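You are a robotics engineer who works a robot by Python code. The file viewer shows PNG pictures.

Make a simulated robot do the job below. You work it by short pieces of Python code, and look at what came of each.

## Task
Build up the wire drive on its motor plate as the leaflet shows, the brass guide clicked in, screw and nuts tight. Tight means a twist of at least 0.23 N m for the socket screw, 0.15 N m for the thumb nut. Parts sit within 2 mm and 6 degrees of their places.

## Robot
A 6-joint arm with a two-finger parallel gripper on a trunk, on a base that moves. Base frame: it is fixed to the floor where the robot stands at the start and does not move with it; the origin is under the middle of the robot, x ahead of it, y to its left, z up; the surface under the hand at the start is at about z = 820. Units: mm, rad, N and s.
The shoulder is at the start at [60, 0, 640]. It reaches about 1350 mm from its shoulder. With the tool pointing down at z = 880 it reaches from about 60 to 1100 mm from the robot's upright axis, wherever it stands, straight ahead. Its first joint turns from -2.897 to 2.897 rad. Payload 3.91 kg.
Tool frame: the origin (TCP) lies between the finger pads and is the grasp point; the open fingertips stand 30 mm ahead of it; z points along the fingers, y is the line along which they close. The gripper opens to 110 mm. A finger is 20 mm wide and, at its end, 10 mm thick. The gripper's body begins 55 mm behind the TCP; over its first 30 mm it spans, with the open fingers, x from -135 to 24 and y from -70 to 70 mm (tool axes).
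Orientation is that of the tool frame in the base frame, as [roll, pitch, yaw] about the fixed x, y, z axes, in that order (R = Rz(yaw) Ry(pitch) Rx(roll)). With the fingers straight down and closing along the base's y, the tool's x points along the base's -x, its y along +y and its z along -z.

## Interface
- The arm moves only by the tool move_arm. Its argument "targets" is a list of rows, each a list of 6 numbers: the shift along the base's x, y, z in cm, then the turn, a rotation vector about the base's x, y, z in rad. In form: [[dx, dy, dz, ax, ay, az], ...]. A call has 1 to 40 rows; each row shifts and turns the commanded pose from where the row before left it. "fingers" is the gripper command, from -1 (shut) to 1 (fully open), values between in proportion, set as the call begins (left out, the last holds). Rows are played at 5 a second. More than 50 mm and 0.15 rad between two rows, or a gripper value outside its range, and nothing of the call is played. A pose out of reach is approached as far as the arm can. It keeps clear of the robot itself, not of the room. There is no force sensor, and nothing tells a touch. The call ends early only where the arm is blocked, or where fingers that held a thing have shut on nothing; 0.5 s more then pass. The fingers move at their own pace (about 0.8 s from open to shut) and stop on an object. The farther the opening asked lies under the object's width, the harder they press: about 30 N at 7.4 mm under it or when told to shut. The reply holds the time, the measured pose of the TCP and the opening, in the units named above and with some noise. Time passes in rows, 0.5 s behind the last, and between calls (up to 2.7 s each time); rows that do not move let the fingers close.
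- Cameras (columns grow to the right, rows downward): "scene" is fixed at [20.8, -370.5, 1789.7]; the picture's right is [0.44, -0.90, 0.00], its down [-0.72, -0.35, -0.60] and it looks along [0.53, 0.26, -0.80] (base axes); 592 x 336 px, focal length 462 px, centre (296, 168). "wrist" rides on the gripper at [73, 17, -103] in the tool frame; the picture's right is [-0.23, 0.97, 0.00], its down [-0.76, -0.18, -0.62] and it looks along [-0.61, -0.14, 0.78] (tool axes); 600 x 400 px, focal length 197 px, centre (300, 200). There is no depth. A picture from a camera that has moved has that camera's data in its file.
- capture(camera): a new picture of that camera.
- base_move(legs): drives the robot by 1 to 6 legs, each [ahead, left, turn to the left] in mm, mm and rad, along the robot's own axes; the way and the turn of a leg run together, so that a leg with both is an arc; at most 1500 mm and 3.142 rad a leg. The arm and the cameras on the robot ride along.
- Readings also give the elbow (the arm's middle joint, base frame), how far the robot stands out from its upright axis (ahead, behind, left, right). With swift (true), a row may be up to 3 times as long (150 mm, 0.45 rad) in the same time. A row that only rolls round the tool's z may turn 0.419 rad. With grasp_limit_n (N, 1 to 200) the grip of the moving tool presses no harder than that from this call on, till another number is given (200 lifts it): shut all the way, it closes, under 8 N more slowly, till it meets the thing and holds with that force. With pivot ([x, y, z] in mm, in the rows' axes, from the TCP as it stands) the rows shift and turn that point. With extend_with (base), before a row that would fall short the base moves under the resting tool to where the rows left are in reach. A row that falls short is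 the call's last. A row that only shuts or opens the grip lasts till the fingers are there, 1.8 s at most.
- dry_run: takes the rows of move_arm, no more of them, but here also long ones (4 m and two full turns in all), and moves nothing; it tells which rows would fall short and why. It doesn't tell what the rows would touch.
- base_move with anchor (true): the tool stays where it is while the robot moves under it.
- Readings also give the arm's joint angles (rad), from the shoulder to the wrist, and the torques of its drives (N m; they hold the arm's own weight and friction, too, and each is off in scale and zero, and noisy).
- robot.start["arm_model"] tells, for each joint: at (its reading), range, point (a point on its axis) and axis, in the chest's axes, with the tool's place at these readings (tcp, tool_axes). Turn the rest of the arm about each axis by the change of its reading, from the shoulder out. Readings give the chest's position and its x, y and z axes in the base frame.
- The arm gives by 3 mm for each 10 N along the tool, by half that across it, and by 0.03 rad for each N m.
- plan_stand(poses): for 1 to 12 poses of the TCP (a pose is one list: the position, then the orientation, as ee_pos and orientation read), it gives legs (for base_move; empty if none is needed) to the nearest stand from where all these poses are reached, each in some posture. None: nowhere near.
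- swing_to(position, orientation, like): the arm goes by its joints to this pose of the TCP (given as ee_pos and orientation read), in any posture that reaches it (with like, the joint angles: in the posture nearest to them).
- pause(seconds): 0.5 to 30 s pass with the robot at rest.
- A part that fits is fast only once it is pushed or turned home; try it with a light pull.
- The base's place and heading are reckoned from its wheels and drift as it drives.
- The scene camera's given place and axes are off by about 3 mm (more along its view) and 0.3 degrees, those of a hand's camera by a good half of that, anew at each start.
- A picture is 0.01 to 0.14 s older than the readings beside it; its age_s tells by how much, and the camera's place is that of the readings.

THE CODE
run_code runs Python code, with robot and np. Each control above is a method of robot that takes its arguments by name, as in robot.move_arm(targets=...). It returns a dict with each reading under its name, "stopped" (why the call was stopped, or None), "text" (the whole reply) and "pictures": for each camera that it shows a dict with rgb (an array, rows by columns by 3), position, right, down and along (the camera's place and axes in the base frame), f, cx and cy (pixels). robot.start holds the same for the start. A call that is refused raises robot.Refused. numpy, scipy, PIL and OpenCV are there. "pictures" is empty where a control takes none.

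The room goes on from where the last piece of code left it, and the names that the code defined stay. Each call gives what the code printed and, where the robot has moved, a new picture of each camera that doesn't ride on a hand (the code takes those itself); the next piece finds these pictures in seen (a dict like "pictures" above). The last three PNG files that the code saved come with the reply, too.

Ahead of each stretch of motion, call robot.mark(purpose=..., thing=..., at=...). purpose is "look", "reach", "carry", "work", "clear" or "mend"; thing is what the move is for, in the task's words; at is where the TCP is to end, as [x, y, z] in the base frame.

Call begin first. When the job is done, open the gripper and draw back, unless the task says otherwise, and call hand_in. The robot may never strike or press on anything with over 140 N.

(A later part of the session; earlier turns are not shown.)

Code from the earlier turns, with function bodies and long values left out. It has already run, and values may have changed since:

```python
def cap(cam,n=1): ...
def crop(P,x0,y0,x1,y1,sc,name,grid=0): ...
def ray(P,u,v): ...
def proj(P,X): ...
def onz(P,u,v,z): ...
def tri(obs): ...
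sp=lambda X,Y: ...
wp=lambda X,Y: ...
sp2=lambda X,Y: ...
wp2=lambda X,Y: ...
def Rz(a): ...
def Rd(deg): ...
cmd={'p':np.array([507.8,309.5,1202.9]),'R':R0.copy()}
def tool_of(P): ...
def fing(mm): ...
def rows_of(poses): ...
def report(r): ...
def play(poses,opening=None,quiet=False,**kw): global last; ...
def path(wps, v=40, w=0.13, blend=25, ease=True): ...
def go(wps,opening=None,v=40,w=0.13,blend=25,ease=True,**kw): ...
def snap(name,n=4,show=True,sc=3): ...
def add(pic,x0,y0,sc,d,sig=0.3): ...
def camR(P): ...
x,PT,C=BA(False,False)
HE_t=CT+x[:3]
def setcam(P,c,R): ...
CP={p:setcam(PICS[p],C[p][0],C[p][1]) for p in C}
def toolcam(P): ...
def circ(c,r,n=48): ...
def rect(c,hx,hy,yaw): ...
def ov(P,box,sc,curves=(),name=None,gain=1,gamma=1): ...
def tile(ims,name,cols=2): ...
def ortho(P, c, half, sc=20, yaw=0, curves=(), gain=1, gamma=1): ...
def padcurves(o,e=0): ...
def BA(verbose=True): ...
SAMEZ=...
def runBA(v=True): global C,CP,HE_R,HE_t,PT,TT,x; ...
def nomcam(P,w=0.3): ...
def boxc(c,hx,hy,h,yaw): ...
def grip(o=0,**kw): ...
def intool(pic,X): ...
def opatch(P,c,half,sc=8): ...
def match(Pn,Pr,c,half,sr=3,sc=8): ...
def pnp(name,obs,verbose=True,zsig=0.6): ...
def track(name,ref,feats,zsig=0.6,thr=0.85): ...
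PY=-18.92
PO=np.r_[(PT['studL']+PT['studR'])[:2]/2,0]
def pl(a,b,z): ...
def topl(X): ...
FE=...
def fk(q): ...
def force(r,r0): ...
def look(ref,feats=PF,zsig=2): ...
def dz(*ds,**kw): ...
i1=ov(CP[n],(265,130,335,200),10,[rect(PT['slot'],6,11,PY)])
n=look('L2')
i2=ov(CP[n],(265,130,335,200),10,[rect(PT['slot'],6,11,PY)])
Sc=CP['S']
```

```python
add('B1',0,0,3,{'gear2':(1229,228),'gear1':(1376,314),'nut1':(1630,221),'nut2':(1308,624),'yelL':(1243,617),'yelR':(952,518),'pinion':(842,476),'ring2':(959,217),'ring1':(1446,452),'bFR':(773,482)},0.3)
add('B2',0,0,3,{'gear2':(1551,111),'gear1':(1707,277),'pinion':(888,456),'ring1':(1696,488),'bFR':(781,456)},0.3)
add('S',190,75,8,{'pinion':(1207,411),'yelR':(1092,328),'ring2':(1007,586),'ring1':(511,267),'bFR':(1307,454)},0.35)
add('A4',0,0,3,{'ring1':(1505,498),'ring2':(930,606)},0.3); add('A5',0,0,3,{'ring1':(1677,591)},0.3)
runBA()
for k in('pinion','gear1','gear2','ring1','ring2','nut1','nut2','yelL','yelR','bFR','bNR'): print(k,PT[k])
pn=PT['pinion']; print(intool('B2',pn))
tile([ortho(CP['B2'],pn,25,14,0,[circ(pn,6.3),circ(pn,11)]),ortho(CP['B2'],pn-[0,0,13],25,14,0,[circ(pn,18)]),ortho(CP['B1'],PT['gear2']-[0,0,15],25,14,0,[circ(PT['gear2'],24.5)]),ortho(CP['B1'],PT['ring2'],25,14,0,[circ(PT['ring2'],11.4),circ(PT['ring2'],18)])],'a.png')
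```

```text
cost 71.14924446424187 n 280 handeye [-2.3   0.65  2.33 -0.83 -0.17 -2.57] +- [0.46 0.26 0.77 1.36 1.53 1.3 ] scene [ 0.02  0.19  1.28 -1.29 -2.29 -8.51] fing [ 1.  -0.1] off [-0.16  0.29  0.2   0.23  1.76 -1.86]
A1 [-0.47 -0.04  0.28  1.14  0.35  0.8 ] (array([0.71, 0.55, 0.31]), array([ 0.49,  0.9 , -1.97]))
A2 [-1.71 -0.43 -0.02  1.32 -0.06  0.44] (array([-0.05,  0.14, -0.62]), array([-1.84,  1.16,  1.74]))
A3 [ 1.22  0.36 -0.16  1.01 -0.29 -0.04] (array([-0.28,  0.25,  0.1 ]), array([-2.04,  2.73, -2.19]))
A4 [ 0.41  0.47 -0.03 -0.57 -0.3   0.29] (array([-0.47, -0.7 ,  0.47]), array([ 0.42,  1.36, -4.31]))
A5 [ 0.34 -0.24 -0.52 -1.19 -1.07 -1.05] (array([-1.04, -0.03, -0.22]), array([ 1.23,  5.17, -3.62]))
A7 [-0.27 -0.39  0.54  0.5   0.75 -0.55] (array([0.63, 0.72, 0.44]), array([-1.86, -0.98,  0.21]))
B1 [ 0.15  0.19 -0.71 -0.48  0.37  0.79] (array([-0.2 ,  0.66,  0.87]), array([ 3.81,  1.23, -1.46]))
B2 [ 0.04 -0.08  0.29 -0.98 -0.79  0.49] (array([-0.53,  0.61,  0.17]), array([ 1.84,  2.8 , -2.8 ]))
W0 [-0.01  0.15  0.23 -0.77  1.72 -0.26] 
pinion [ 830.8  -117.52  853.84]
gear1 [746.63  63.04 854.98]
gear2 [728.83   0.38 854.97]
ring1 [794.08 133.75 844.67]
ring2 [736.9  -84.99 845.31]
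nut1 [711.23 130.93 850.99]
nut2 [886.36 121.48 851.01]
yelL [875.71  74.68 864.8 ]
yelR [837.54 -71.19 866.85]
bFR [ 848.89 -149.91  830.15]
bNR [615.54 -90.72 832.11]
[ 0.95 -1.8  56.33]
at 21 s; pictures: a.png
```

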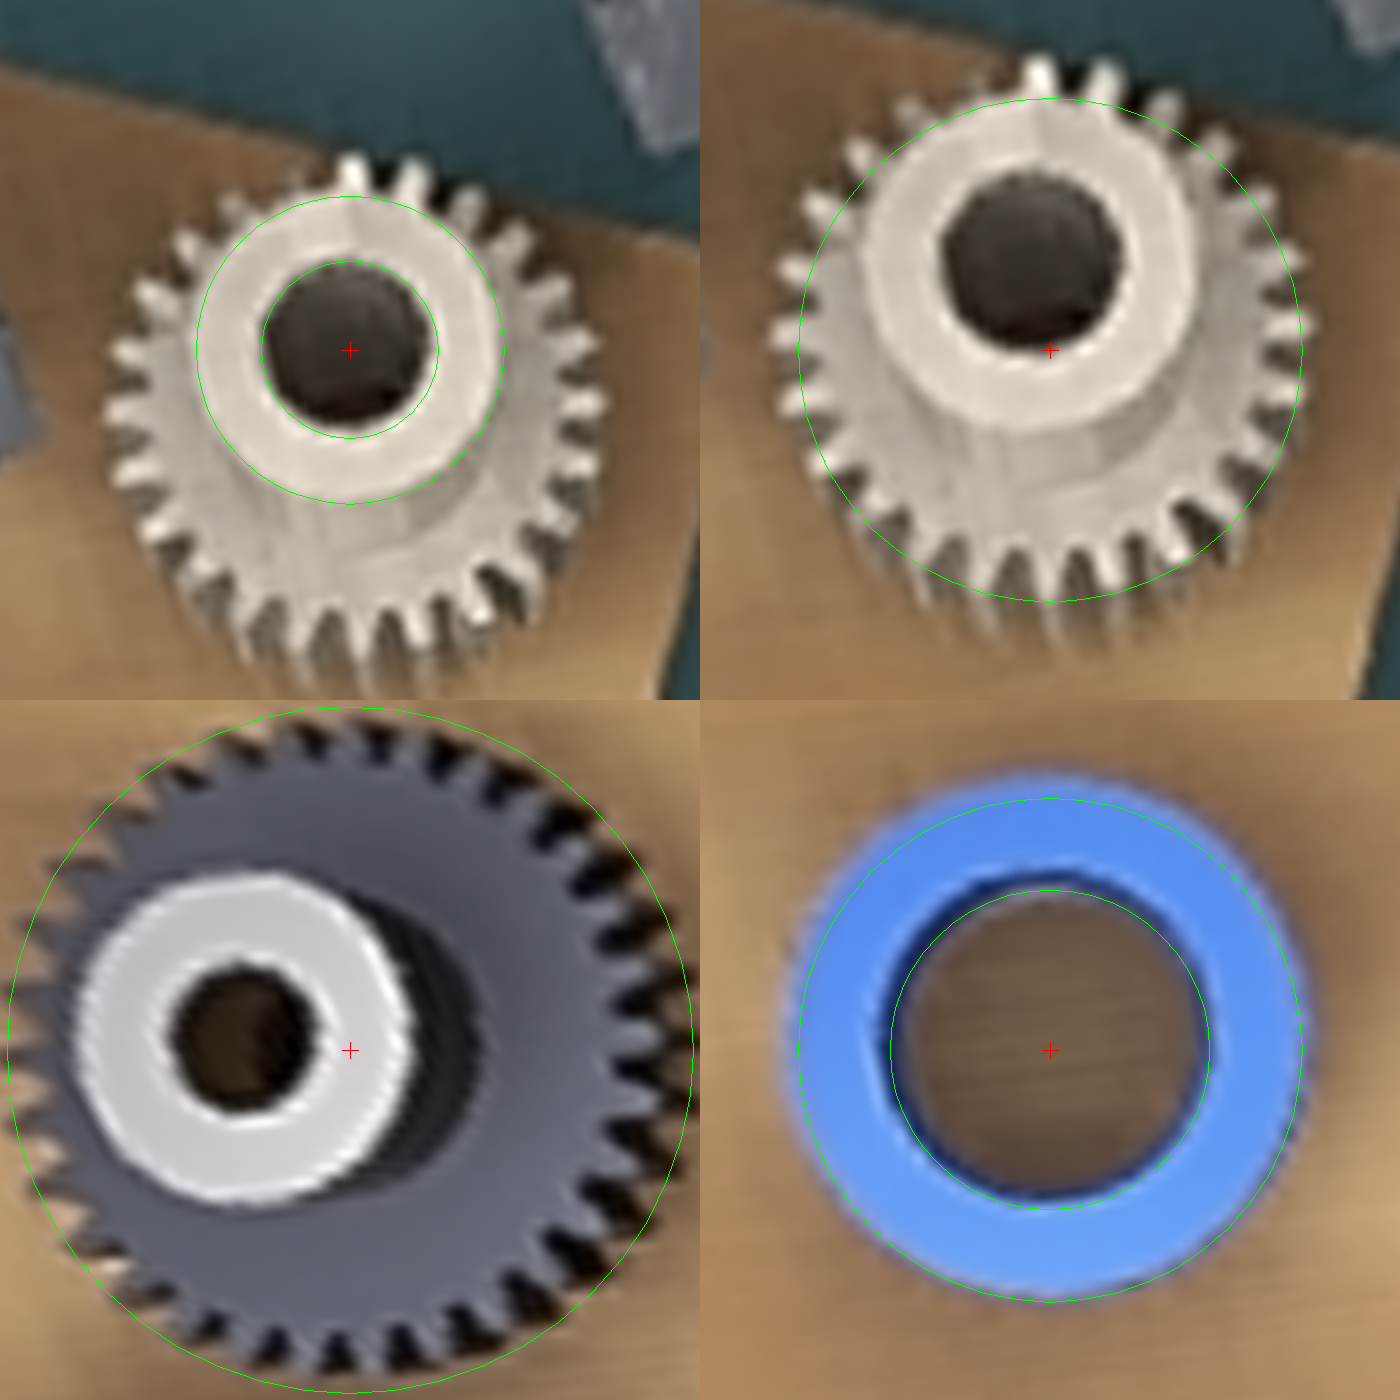

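```python
go([((831.6,-117.9,893),Rd(25)),((831.6,-117.9,875),Rd(25))],opening=30,v=15,blend=8)
B3=snap('B3',show=False); CP['B3']=nomcam(B3)
ov(toolcam(B3),(255,125,355,205),12,[circ([0,0,21.3],11),circ([0,0,21.3],6.2),circ([0,0,33],19)],'a.png')
```

```text
t 22.5 cmd [ 831.6 -117.9  875. ] ee-cmd [ 0.2  1.6 -1.6] drot(mrad) [ 1.93  2.   -3.74] open 30.0 stop None
   q [0.15, 0.332, 0.0, 1.51, 0.002, 1.3, -0.583] tau [0.79, -30.94, 0.56, -17.29, -0.18, -0.3, 0.13]
B3 cam tcp-cmd [-0.24  1.61  0.54] drot [ 2.19  4.05 -2.15]
at 22 s; pictures: scene, a.png
```

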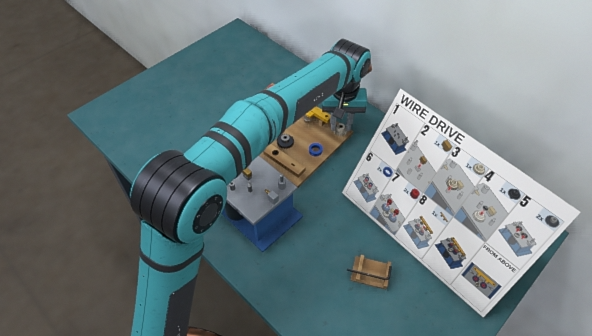

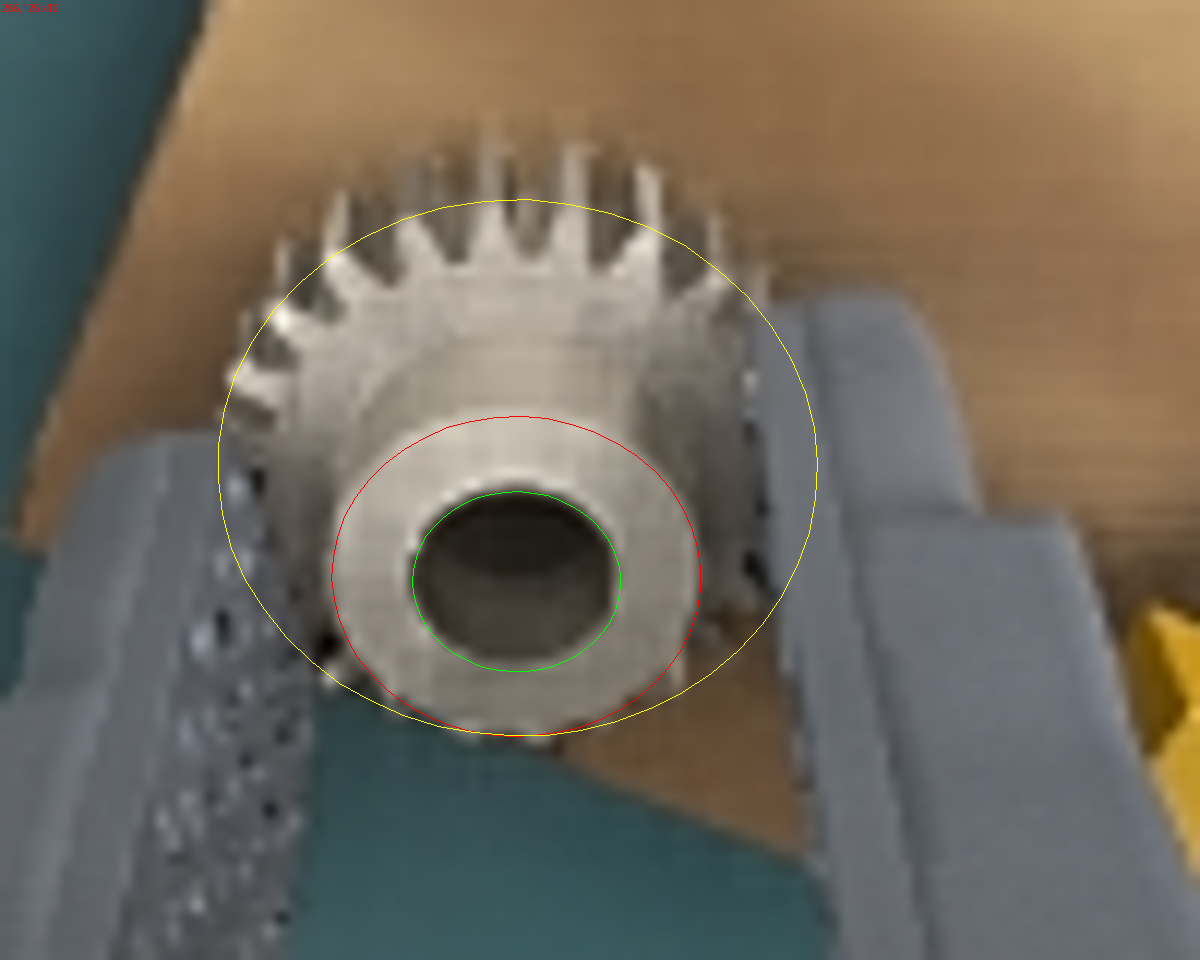

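```python
add('B3',255,125,12,{'pinion':(513,574)},0.2); add('B3',255,125,12,{'bFR':(8,543)},0.4); SAMEZ+= [('bFR','bNR'),('ring1','ring2'),('yelL','yelR')]
runBA(False); print(PT['pinion'],intool('B3',PT['pinion']))
grip(0)
robot.mark(purpose='carry',thing='pinion',at=[484,9,974])
sh=PT['shaft']; print(sh)
go([(cmd['p']+[0,0,55],Rd(25)),((660,-55,1048),Rd(3)),((sh[0]-0.3,sh[1]-0.3,1048),Rd(PY))],v=45,blend=40)
B4=snap('B4',show=False)
ov(nomcam(B4),(200,90,420,210),7,[PT[k] for k in('shaft','slot','studL','studR','BL_no','BR_no','BL_fo','BR_fo')],'b.png')
ov(toolcam(B4),(255,115,355,205),12,[circ([0,0,21.3],11),circ([0,0,21.3],6.2),circ([0,0,33],19)],'a.png')
```

```text
[ 830.64 -117.37  854.12] [ 0.8  -0.06 21.19]
t 23.0 cmd [ 831.6 -117.9  875. ] ee-cmd [-0.2  0.4 -0.4] drot(mrad) [ 2.9   4.65 -3.75] open 20.5 stop None
   q [0.152, 0.332, 0.0, 1.51, 0.002, 1.302, -0.585] tau [0.86, -31.38, 0.83, -16.9, -0.08, -0.16, 0.11]
[484.54   8.87 951.84]
t 25.9 cmd [ 484.24    8.57 1048.  ] ee-cmd [-0.64  1.23  0.1 ] drot(mrad) [ 3.4  -1.16  2.62] open 20.5 stop None
   q [-0.021, -0.291, 0.0, 1.888, 0.003, 1.543, 0.349] tau [0.85, -5.4, 0.45, -17.24, -0.18, -0.17, 0.14]
B4 cam tcp-cmd [-0.78  1.59  0.1 ] drot [ 4.01 -2.5   1.45]
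at 26 s; pictures: scene, b.png, a.png
```

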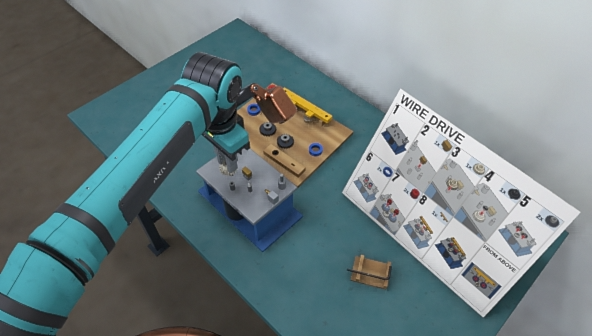

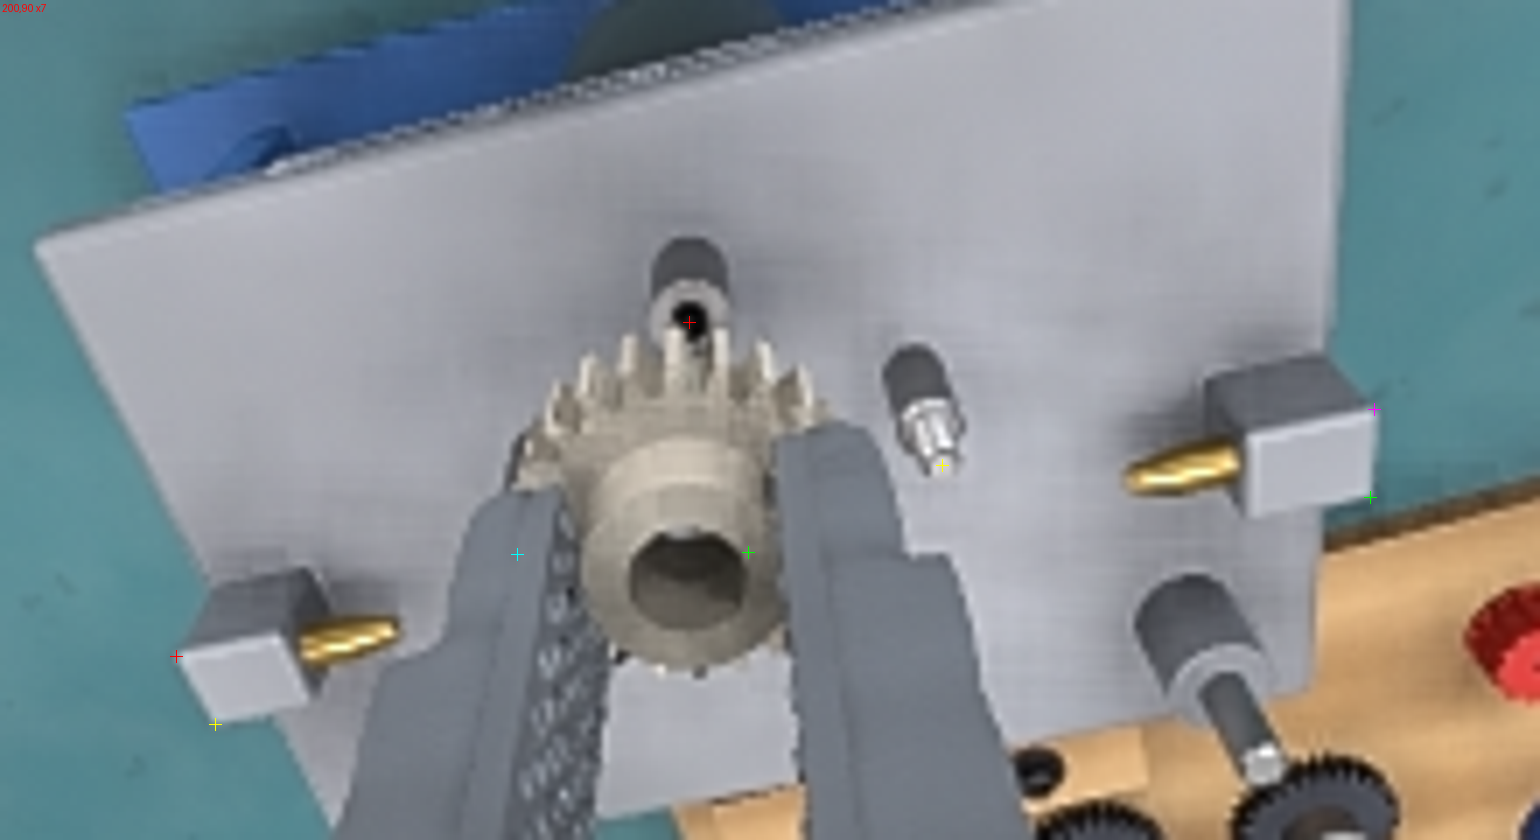

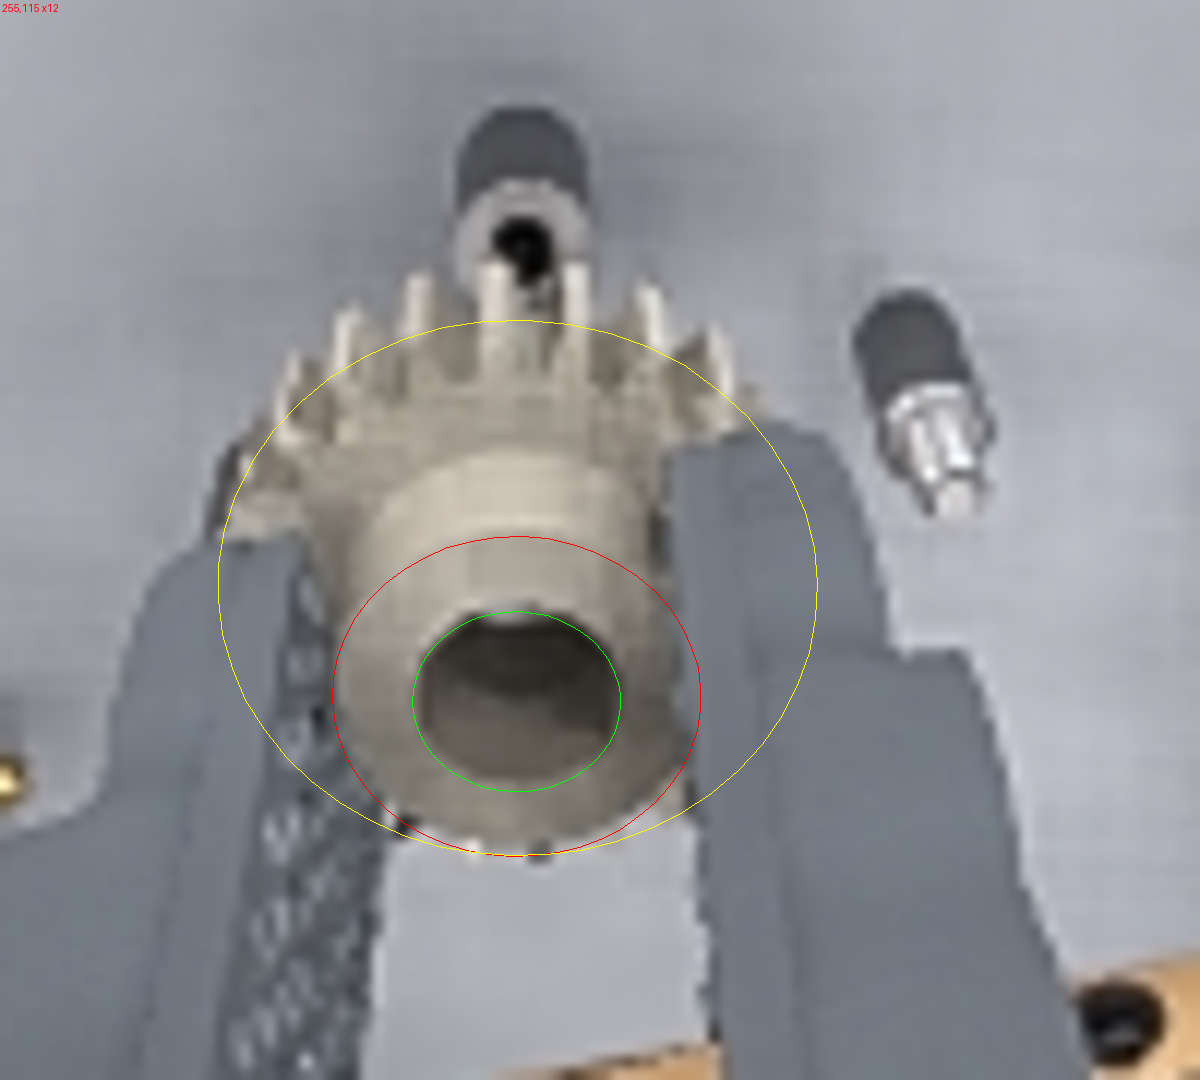

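```python
add('B4',255,115,12,{'shaft':(522,249),'studL':(951,499)},0.2)
add('B4',200,90,7,{'postL':(1263,763),'BL_no':(1379,407),'BL_fo':(1374,497),'BL_fi':(1246,518),'BR_no':(176,653),'BR_fo':(216,723),'BR_fi':(314,708),'pNR':(30,248)},0.4)
runBA(False)
def setFE():
    global PO,FE
    PO=np.r_[(PT['studL']+PT['studR'])[:2]/2,0]; zb=PT['BL_fo'][2]
    FE={'shaft':(PT['shaft'],6),'studL':(PT['studL']-[0,0,3],4),'studR':(PT['studR']-[0,0,3],4),'BL':(pl(19,88,zb),11),'BR':(pl(19,-88,zb),11),'postL':(PT['postL'],4.5),'postR':(PT['postR'],4.5),
    'nozL':(pl(20.5,66,zb-5),8),'nozR':(pl(20.5,-66,zb-5),8),'pNL':(pl(-50,99,zb-25),8),'pNR':(pl(-50,-99,zb-25),8),'colL':(pl(57.8,75,zb),11),'colR':(pl(57.8,-75,zb),11)}
setFE(); sh=PT['shaft']; print(sh,PT['BL_fo'],intool('B4',sh),TT['B4'][0]-cmd['p'])
print('nozzle tip',topl(tri([(CP['B4'],200+1127/7,90+481/7),(CP['A7'],190+1281/7,70+466/7),(CP['A3'],280+715/8,265/8),(CP['W0'],60+806/7,80+514/7)])[0]))
def held_err(pic,held,target):
    p,R=TT[pic]; return np.array(target)-(p+R@np.array(held))
hp=[0.5,0,43.2]; e=held_err('B4',hp,sh); print(e)
go([(cmd['p']+e+[0,0,3],cmd['R'])],v=25)
PF=['studL','BL','BR','nozL','nozR','pNL','pNR','colL','postL']
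n=look('B4',PF,0.6); print(held_err(n,hp,sh))
track(n,'A7',PF); print(held_err(n,hp,sh))
ov(CP[n],(170,70,450,220),6,[PT[k] for k in('shaft','postL','studL','studR','BL_no','BR_no','BL_fo','BR_fo')],'b.png')
```

```text
[484.45   8.99 951.71] [563.2   84.91 954.63] [-0.3  -0.21 96.12] [-0.12  0.54 -0.16]
nozzle tip [ 18.61  61.68 947.44]
[  0.75  -0.36 -52.92]
t 27.0 cmd [484.99   8.21 998.08] ee-cmd [ 0.51  2.29 -0.58] drot(mrad) [ 3.72 -0.21  2.62] open 20.5 stop None
   q [-0.021, -0.291, 0.0, 1.977, 0.003, 1.454, 0.349] tau [0.83, -6.31, 1.05, -17.05, -0.29, -0.27, 0.19]
L6 seen-cmd [ 0.13  0.85  0.59  2.06 -2.36  2.01] res [-0.3  0.1  4.8 -0.5 -1.7  0.5 -0.6  0.5  0.5 -0.3]
   studL:0.70 BL:0.75 BR:0.98 nozL:0.95 nozR:0.89 pNL:0.99 pNR:0.99 colL:0.48 postL:0.13
[-0.3  -0.32 -3.75]
L6 seen-cmd [-0.05  0.72  0.78  2.56 -0.82  2.62] res [ 0.6 -0.1  0.2  0.4  0.4  0.4 -0.9 -0.3]
   studL:0.42 BL:0.72 BR:0.98 nozL:0.93 nozR:0.87 pNL:0.00 pNR:0.98 colL:0.37 postL:0.18
[-0.05 -0.21 -3.94]
at 27 s; pictures: scene, b.png
```

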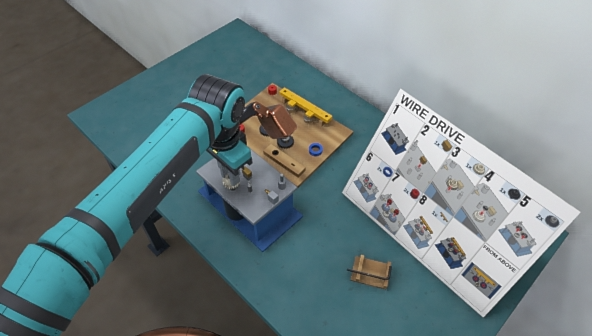

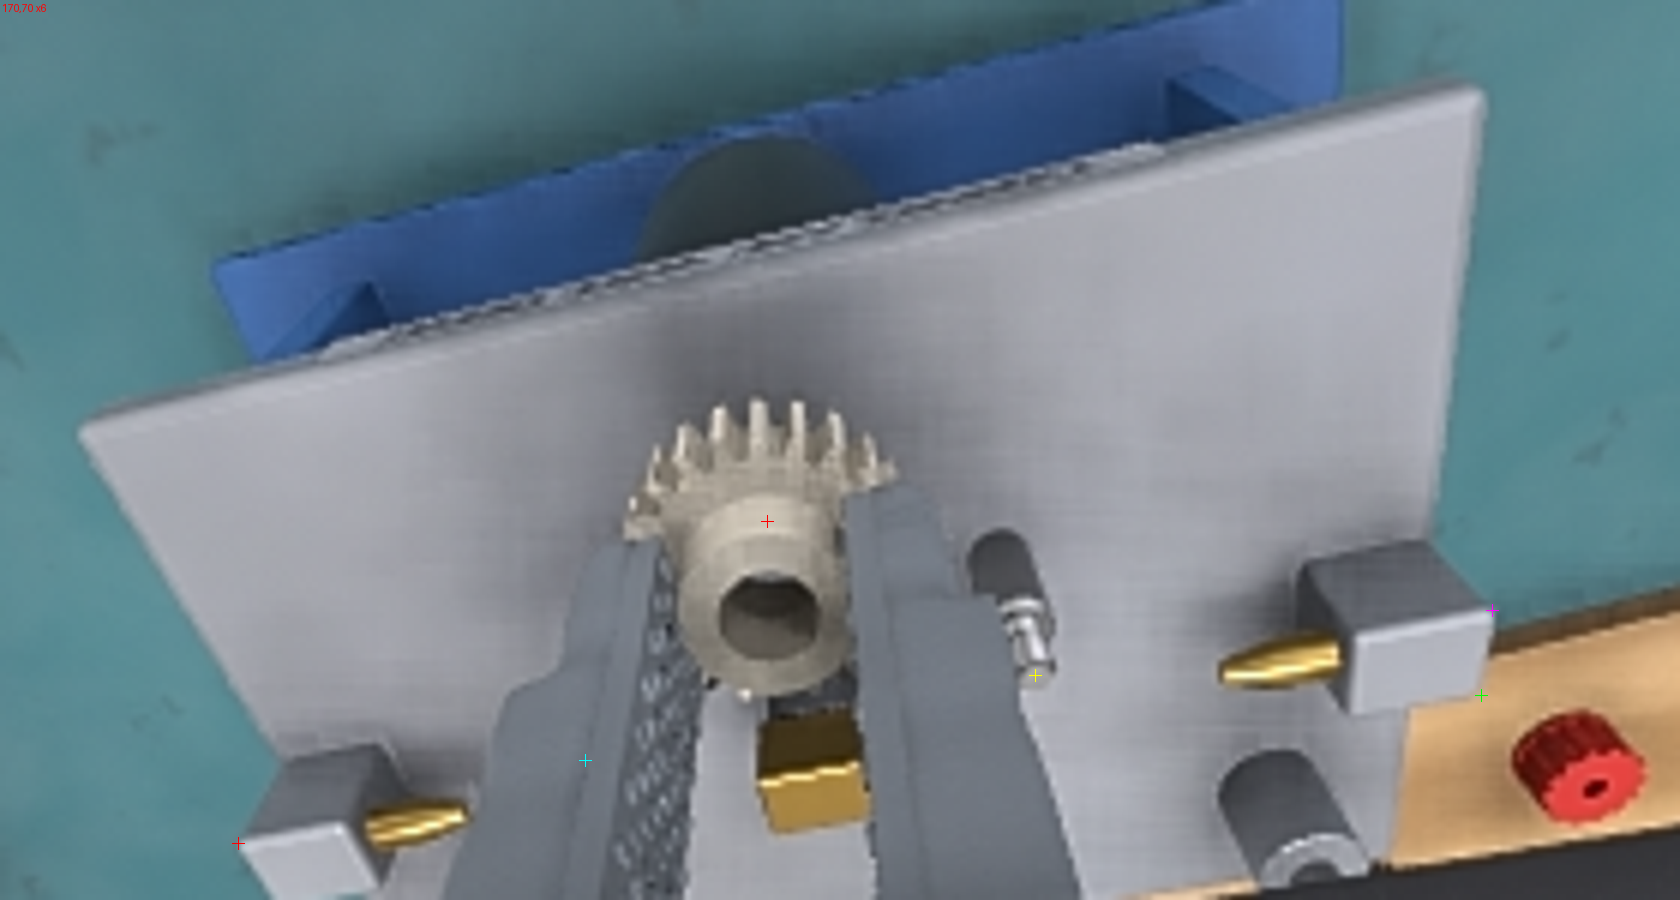

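```python
_setFE=setFE
def setFE():
    _setFE(); FE['nozL']=(pl(18.6,68,947.4),8); FE['nozR']=(pl(18.6,-68,947.4),8)
setFE()
free=last; robot.mark(purpose='carry',thing='pinion',at=[485,8,974])
p0=cmd['p']+[-0.15,-0.25,0]
play([(p0+[0,0,d],cmd['R']) for d in(-2,-5,-8.5)]); print('F',force(last,free))
n=look('L6',PF); print(held_err(n,hp,sh))
```

```text
t 27.8 cmd [484.84   7.96 989.58] ee-cmd [ 1.16 -0.06  4.02] drot(mrad) [ 2.75 -3.05  2.63] open 20.5 stop None
   q [-0.021, -0.291, 0.0, 1.988, 0.002, 1.44, 0.347] tau [0.31, -4.41, 0.02, -14.29, 0.1, 0.02, 0.07]
F [ 1.17 -1.59  4.59]
L7 seen-cmd [ 0.43  0.28  3.54  1.1  -3.86  2.83] res [-0.1  0.6  0.2  0.1 -0.1 -0.2  0.8 -0.7 -0.8 -0.3 -0.2  0.1  0.2  0.4]
   studL:0.90 BL:0.97 BR:0.99 nozL:0.97 nozR:0.98 pNL:1.00 pNR:1.00 colL:0.00 postL:0.81
[-0.51  0.54  1.79]
at 28 s; pictures: scene
```

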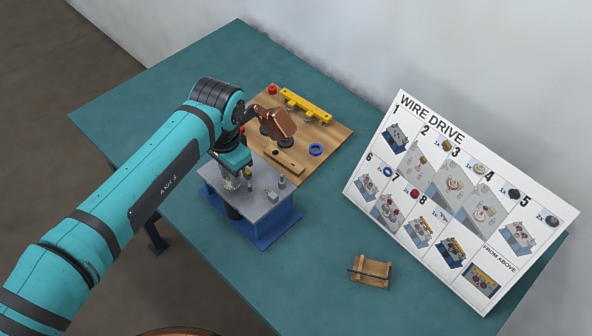

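```python
tile([ov(CP[k],(268,128,328,192),13,[circ(sh,6)] if j else [],gain=1.6,gamma=0.8) for j in(0,) for k in('L6','L7')],'a.png')
print(TT['L6'],TT['L7'])
```

```text
(array([484.94,   8.93, 998.86]), array([[-0.95,  0.32,  0.  ],
       [ 0.32,  0.95,  0.  ],
       [ 0.  ,  0.  , -1.  ]])) (array([485.27,   8.24, 993.12]), array([[-0.95,  0.32,  0.  ],
       [ 0.32,  0.95,  0.  ],
       [-0.  ,  0.  , -1.  ]]))
at 28 s; pictures: a.png
```

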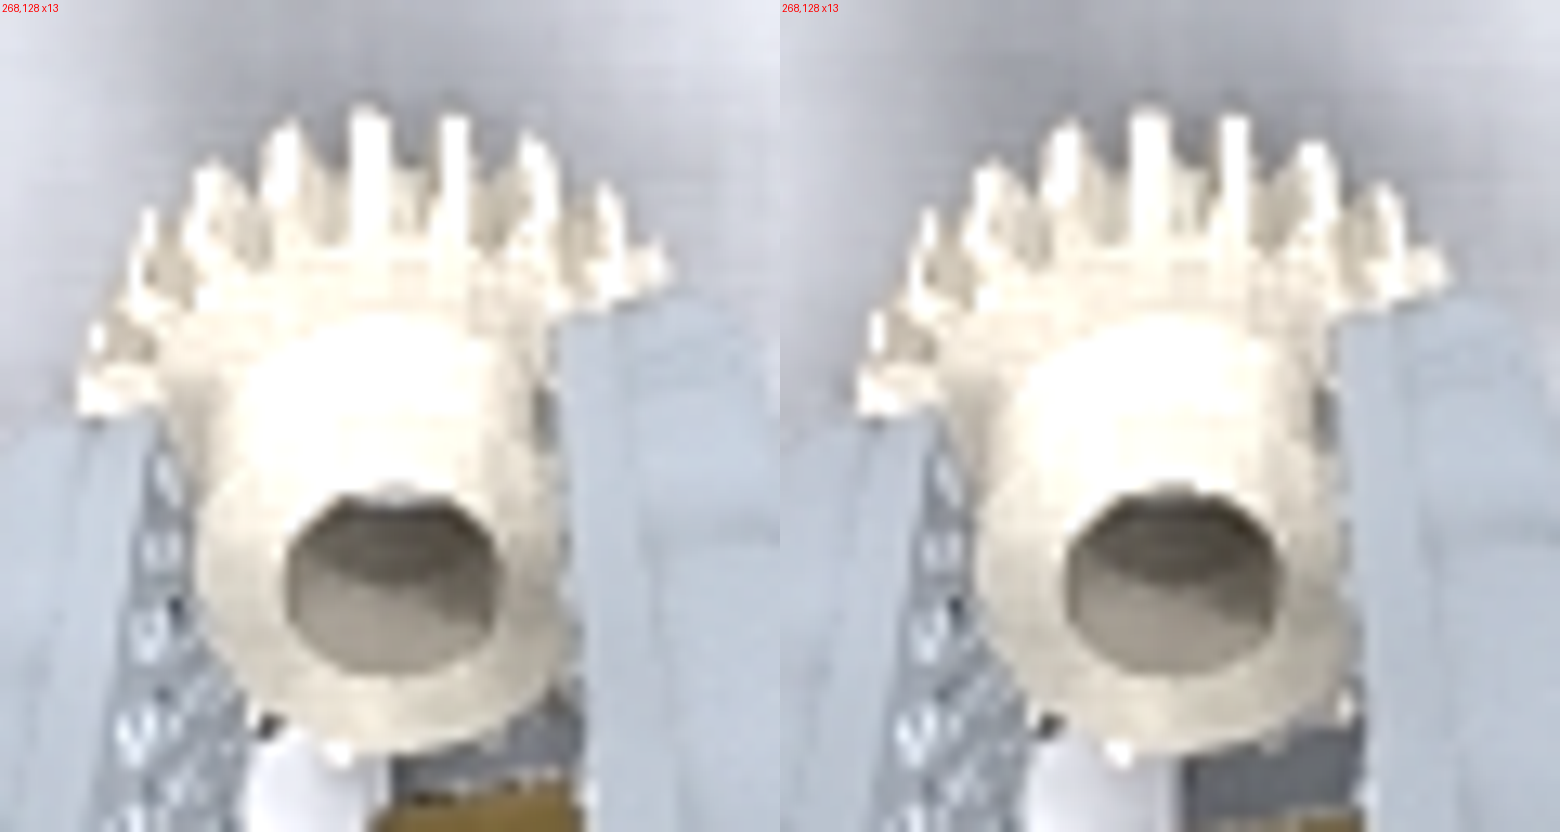

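```python
robot.mark(purpose='work',thing='pinion',at=[485,8,974])
def wiggle(c,r,n=6,a0=0,dz_=0):
    ps=[(np.array(c)+[r*np.cos(a0+2*np.pi*i/n),r*np.sin(a0+2*np.pi*i/n),dz_*i/n],cmd['R']) for i in range(n)]+[(np.array(c)+[0,0,dz_],cmd['R'])]
    play(ps); print('F',force(last,free))
wiggle(cmd['p']+[0,0.3,0],0.8,8,a0=2.3)
n=look('L6',PF); print(held_err(n,hp,sh))
```

```text
t 29.7 cmd [484.84   8.26 989.58] ee-cmd [ 0.16  1.24 -0.28] drot(mrad) [0.41 3.03 2.62] open 20.5 stop None
   q [-0.023, -0.29, 0.0, 1.991, 0.002, 1.44, 0.351] tau [0.95, -5.97, 0.51, -17.28, 0.45, -0.36, 0.11]
F [-0.34 -2.82 -0.13]
L8 seen-cmd [ 0.44  0.74  0.32 -0.52  1.18  2.34] res [-0.1  0.3 -0.1  0.3 -0.8 -0.1  0.5 -0.2  1.7 -1.1 -0.1 -0.  -0.5  0.7]
   studL:0.91 BL:0.96 BR:0.99 nozL:0.95 nozR:0.96 pNL:1.00 pNR:0.99 colL:0.00 postL:0.00
[-0.31 -0.15  5.01]
at 30 s; pictures: scene
```

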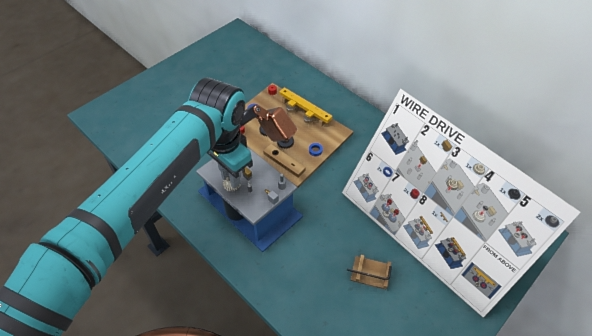

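```python
p0=cmd['p']+[0,-0.15,0]
play([(p0+[0,0,d],cmd['R']) for d in(-4,-9,-14,-17.5,-20)]); print('F',force(last,free))
n=look('L8',PF); print(held_err(n,hp,sh))
ov(CP[n],(255,115,355,205),10,[circ(sh,6),circ(sh,2.6)],'a.png')
```

```text
t 30.9 cmd [484.84   8.11 969.58] ee-cmd [-0.64  1.59  4.22] drot(mrad) [ 3.1   1.05 -0.38] open 20.5 stop None
   q [-0.019, -0.29, 0.0, 2.023, 0.005, 1.407, 0.347] tau [1.1, -3.89, 0.45, -14.32, -0.88, -0.3, 0.2]
F [-0.21  2.3   5.14]
L9 seen-cmd [-0.15  0.71  3.37  2.23 -0.94  2.72] res [-0.5 -1.5  0.5  0.8 -0.5  0.1 -0.8 -0.   0.8  0.3  0.4  0.3]
   studL:0.90 BL:0.80 BR:0.98 nozL:0.97 nozR:0.96 pNL:0.99 pNR:0.99 colL:0.00 postL:0.00
[ 0.19 -0.08 21.97]
at 31 s; pictures: scene, a.png
```

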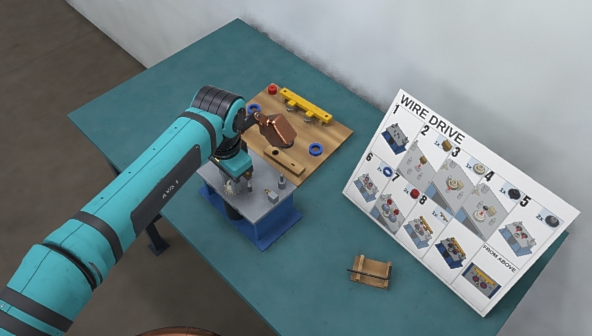

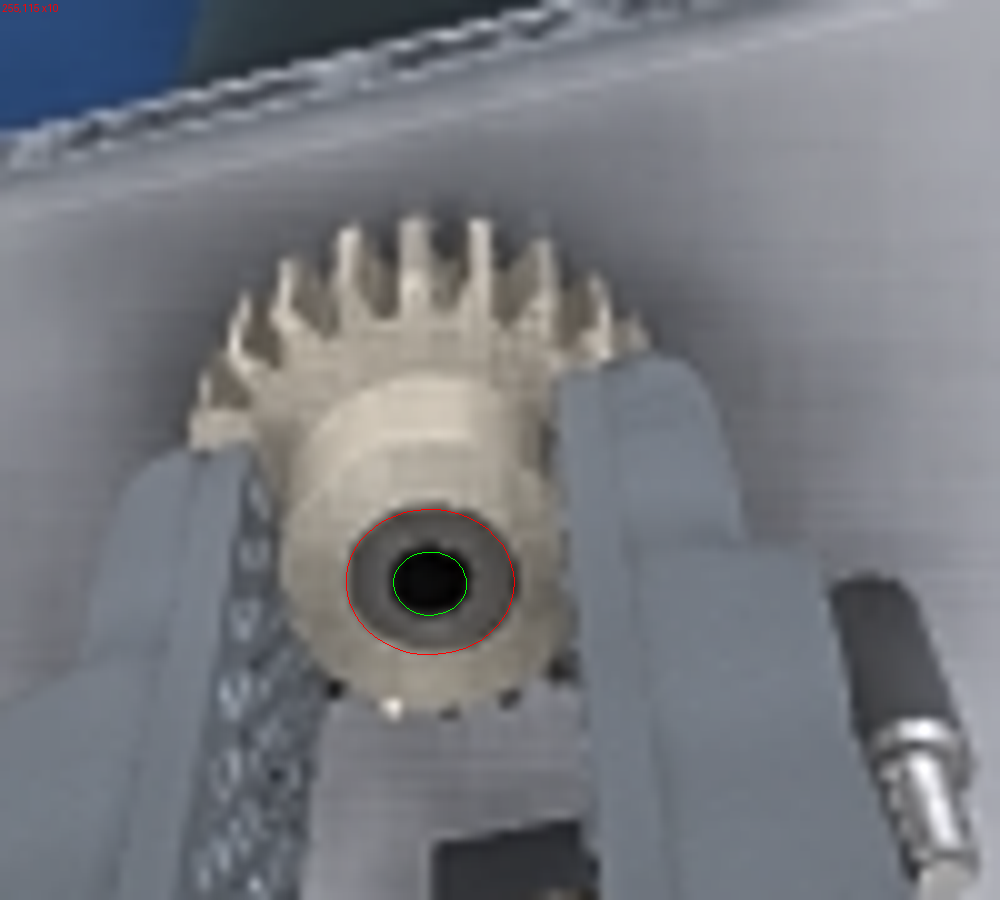

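```python
print(PT['kNL'])
fl=tri([(CP['A4'],265+1147/12,100+361/12),(CP['A5'],1137/3,453/3)]); print(fl)
c0=onz(CP['A4'],265+1147/12,100+361/12,849); print(c0)
tile([ortho(CP[p],c0+[0,0,h],13,20,0,[circ(c0,9),circ(c0,5)],gain=2,gamma=0.7) for h in(0,7) for p in('A4','A5','B1')],'a.png',3)
```

```text
[668.5   35.35 847.23]
(array([675.25,   2.57, 848.73]), array([-0.03,  0.04,  0.02, -0.03]))
[675.11   2.57 849.  ]
at 31 s; pictures: a.png
```

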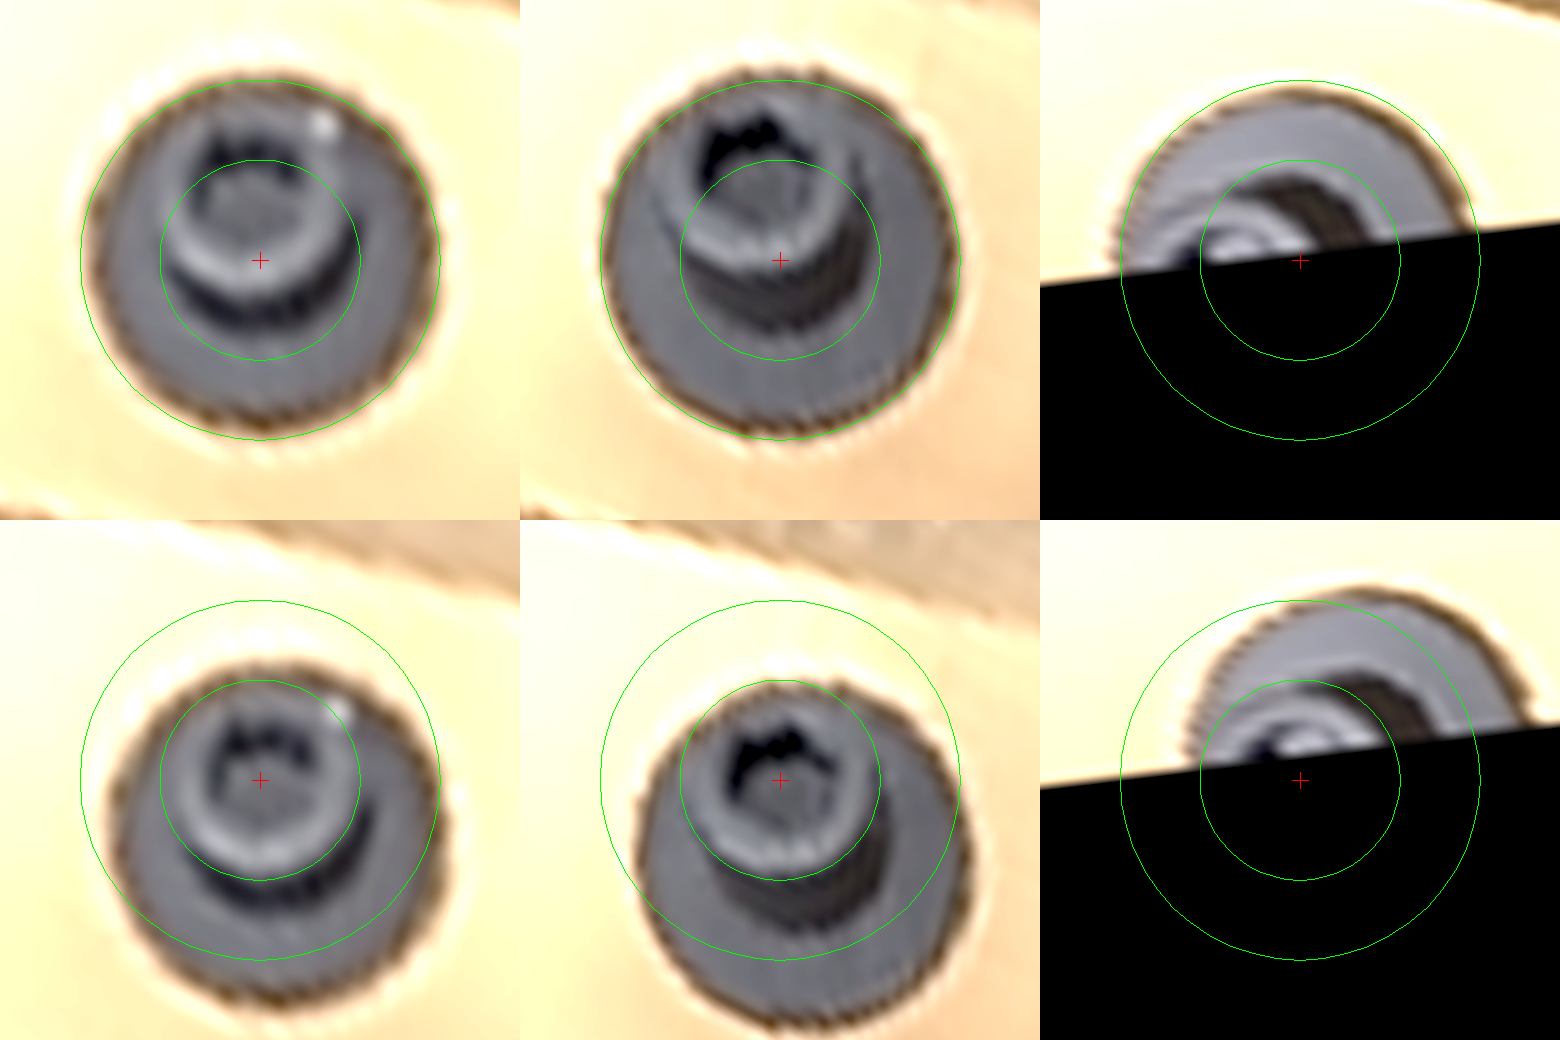

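```python
robot.mark(purpose='clear',thing='pinion',at=[485,8,1030])
play([(cmd['p']+[0,0,2.5],cmd['R'])],opening=30,quiet=True)
robot.mark(purpose='reach',thing='socket screw',at=[675,3,881])
go([((485,8,1032),Rd(PY)),((675.8,2.8,1032),Rd(10)),((675.8,2.8,893),Rd(15))],v=45,blend=35)
C1=snap('C1',show=False)
SC=np.array([675.2,2.6,856.3])
ov(nomcam(C1),(265,125,335,195),14,[circ(SC,5),circ(SC-[0,0,6.3],9)],'a.png',gain=1.6,gamma=0.7)
ov(nomcam(C1),(100,40,600,260),3,[PT[k] for k in('gear1','gear2','ring2','nut1','kNL','kNR','bNR')],'b.png')
```

```text
t 34.1 cmd [675.8   2.8 893. ] ee-cmd [0.3 1.5 0.4] drot(mrad) [ 1.22  5.5  -4.21] open 29.6 stop None
   q [-0.007, 0.058, 0.0, 1.836, 0.0, 1.25, -0.251] tau [0.76, -19.93, 0.19, -16.99, -0.06, -0.31, 0.24]
C1 cam tcp-cmd [-0.11  0.36  0.03] drot [ 0.39  2.22 -4.77]
at 34 s; pictures: scene, a.png, b.png
```

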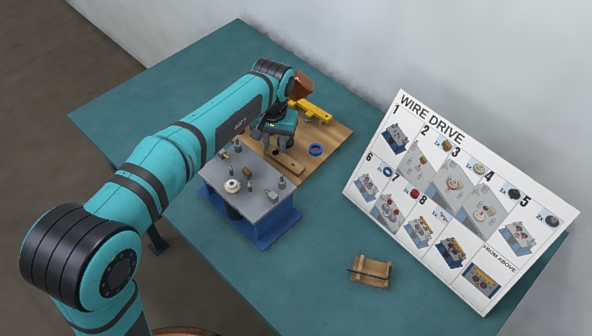

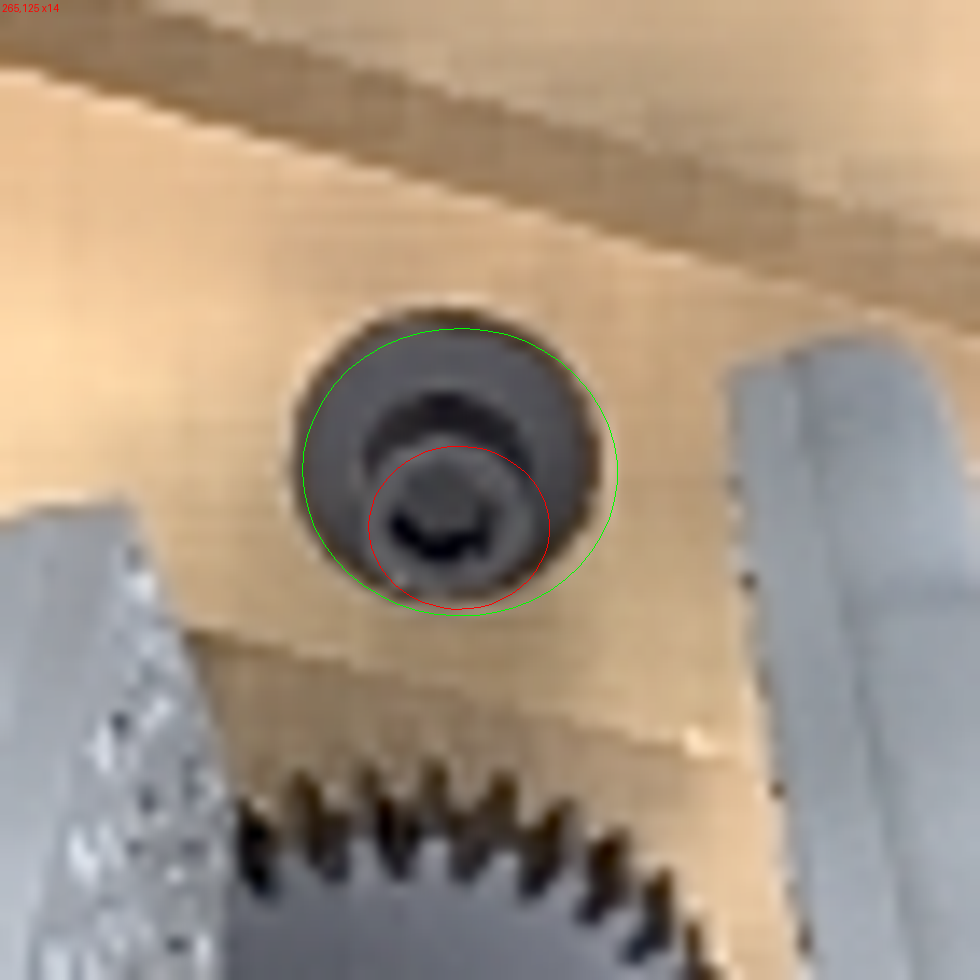

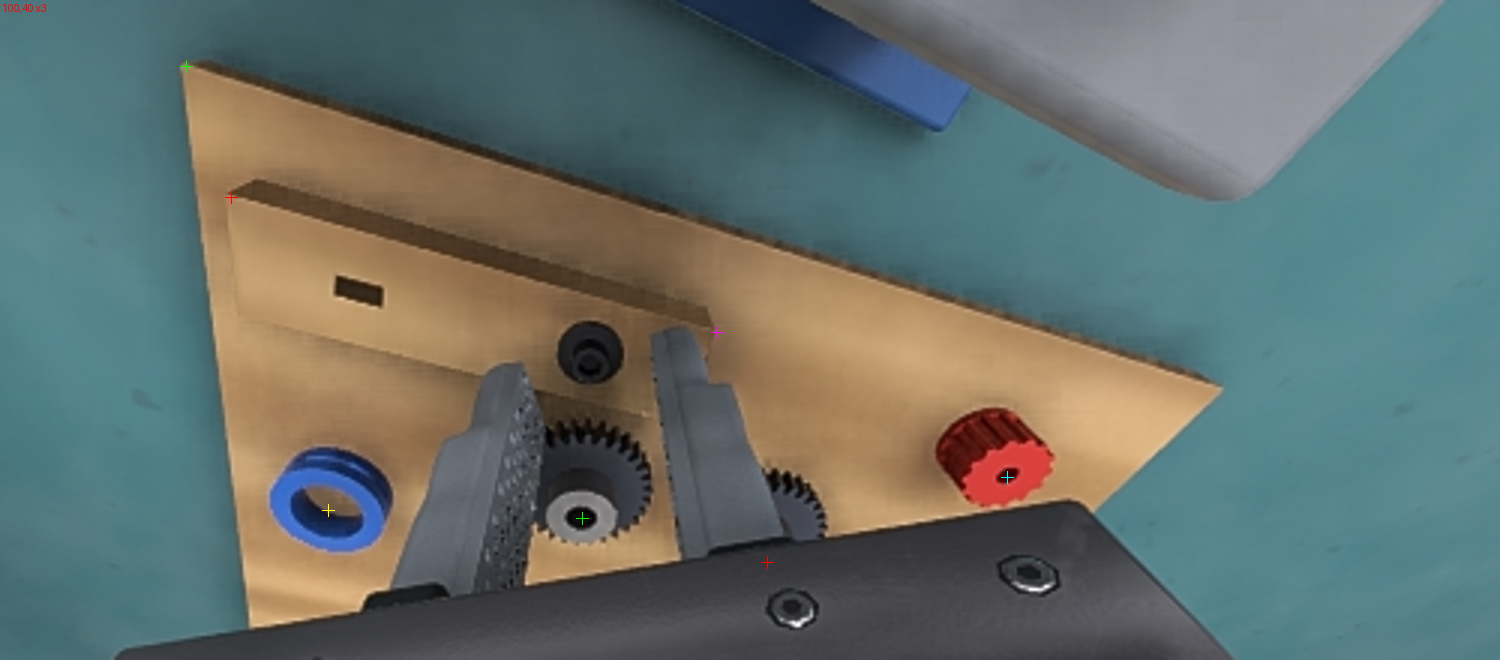

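```python
add('C1',100,40,3,{'kNR':(227,195),'kNL':(716,329),'bNR':(182,66),'bNL':(1223,388),'gear2':(580,517),'nut1':(1007,476),'ring2':(327,509)},0.35)
add('C1',265,125,14,{'flange':(448,453)},0.2); add('A4',265,100,12,{'flange':(1147,361)},0.2); add('A5',0,0,3,{'flange':(1137,453)})
runBA(False); setFE(); print(PT['flange'],PT['kNL'],intool('C1',PT['flange']),TT['C1'][0]-cmd['p'],HE_t)
hd=onz(CP['C1'],265+445/14,125+511/14,PT['kNL'][2]+9); print(hd)
e=held_err('C1',[0,0,30],PT['flange']); print(e)
free=last; p0=cmd['p']+[e[0],e[1],0]
play([(p0+[0,0,d],cmd['R']) for d in(-2,-5,-9,-12,-13.3)],opening=15); print('F',force(last,free))
C2=snap('C2',show=False)
ov(toolcam(C2),(265,125,335,195),12,[circ([0,0,24],5),circ([0,0,30],9)],'a.png',gain=1.6,gamma=0.7)
```

```text
[675.09   2.49 848.53] [668.3   35.23 847.16] [ 1.33 -0.74 44.63] [0.48 0.73 0.15] [  70.58   17.66 -100.49]
[674.74   2.41 856.16]
[ -1.13  -1.05 -14.62]
t 35.3 cmd [674.67   1.75 879.7 ] ee-cmd [-0.47  2.05  0.1 ] drot(mrad) [-0.02  6.21  2.79] open 14.5 stop None
   q [-0.005, 0.059, 0.0, 1.855, 0.0, 1.229, -0.262] tau [1.87, -19.2, 0.92, -16.14, -0.17, -0.3, 0.06]
F [0.06 0.73 1.47]
C2 cam tcp-cmd [-1.2   2.21  1.52] drot [-0.52  5.11  4.5 ]
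at 35 s; pictures: scene, a.png
```

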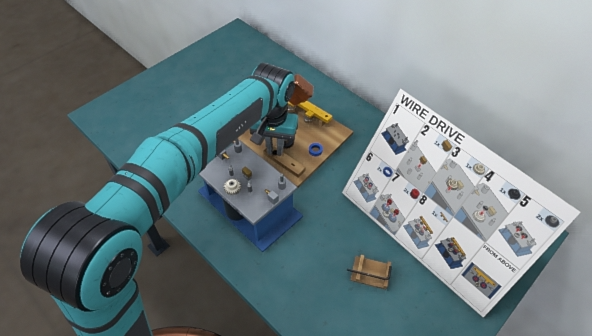

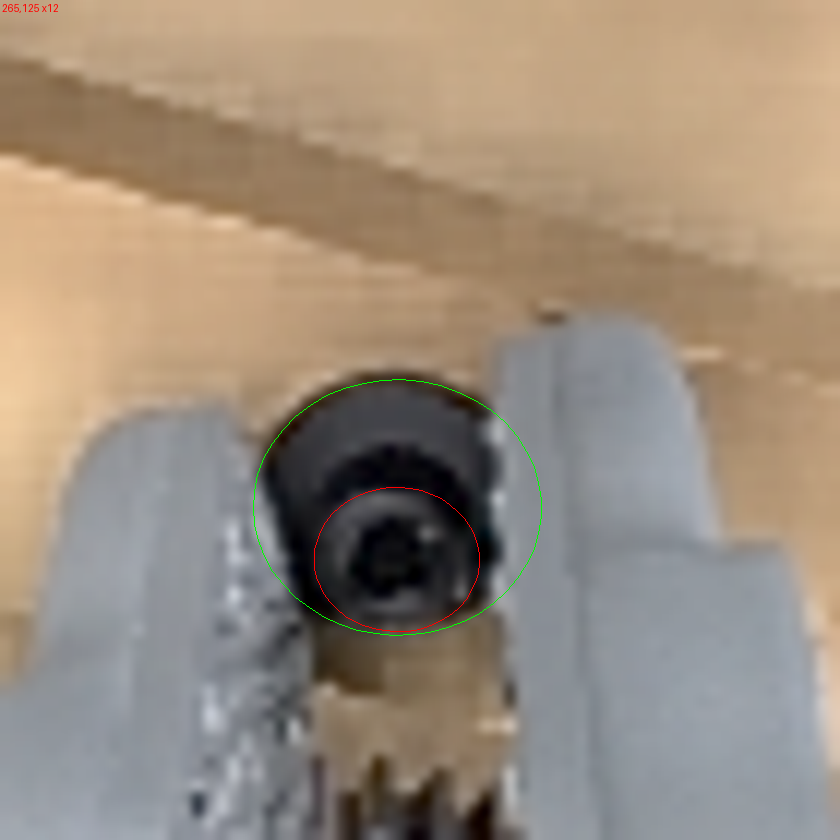

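```python
sh=PT['shaft']; print(sh)
wp_=[(cmd['p']+[0,0,40],Rd(15)),((668,2,1030),Rd(42)),((sh[0],sh[1]-.7,1032),Rd(145)),((sh[0],sh[1]-.7,1012),Rd(165))]
ps=path(wp_,v=40,w=0.145,blend=25); print(len(ps))
t=ps+[(ps[-1][0]-[0,0,25],Rd(a)) for a in(100,30,-40,-110,-165)]
dr=robot.dry_run(targets=rows_of(t)); print(dr['text'])
```

```text
[484.48   8.89 951.56]
21
every row is in reach
at 35 s; pictures: scene
```

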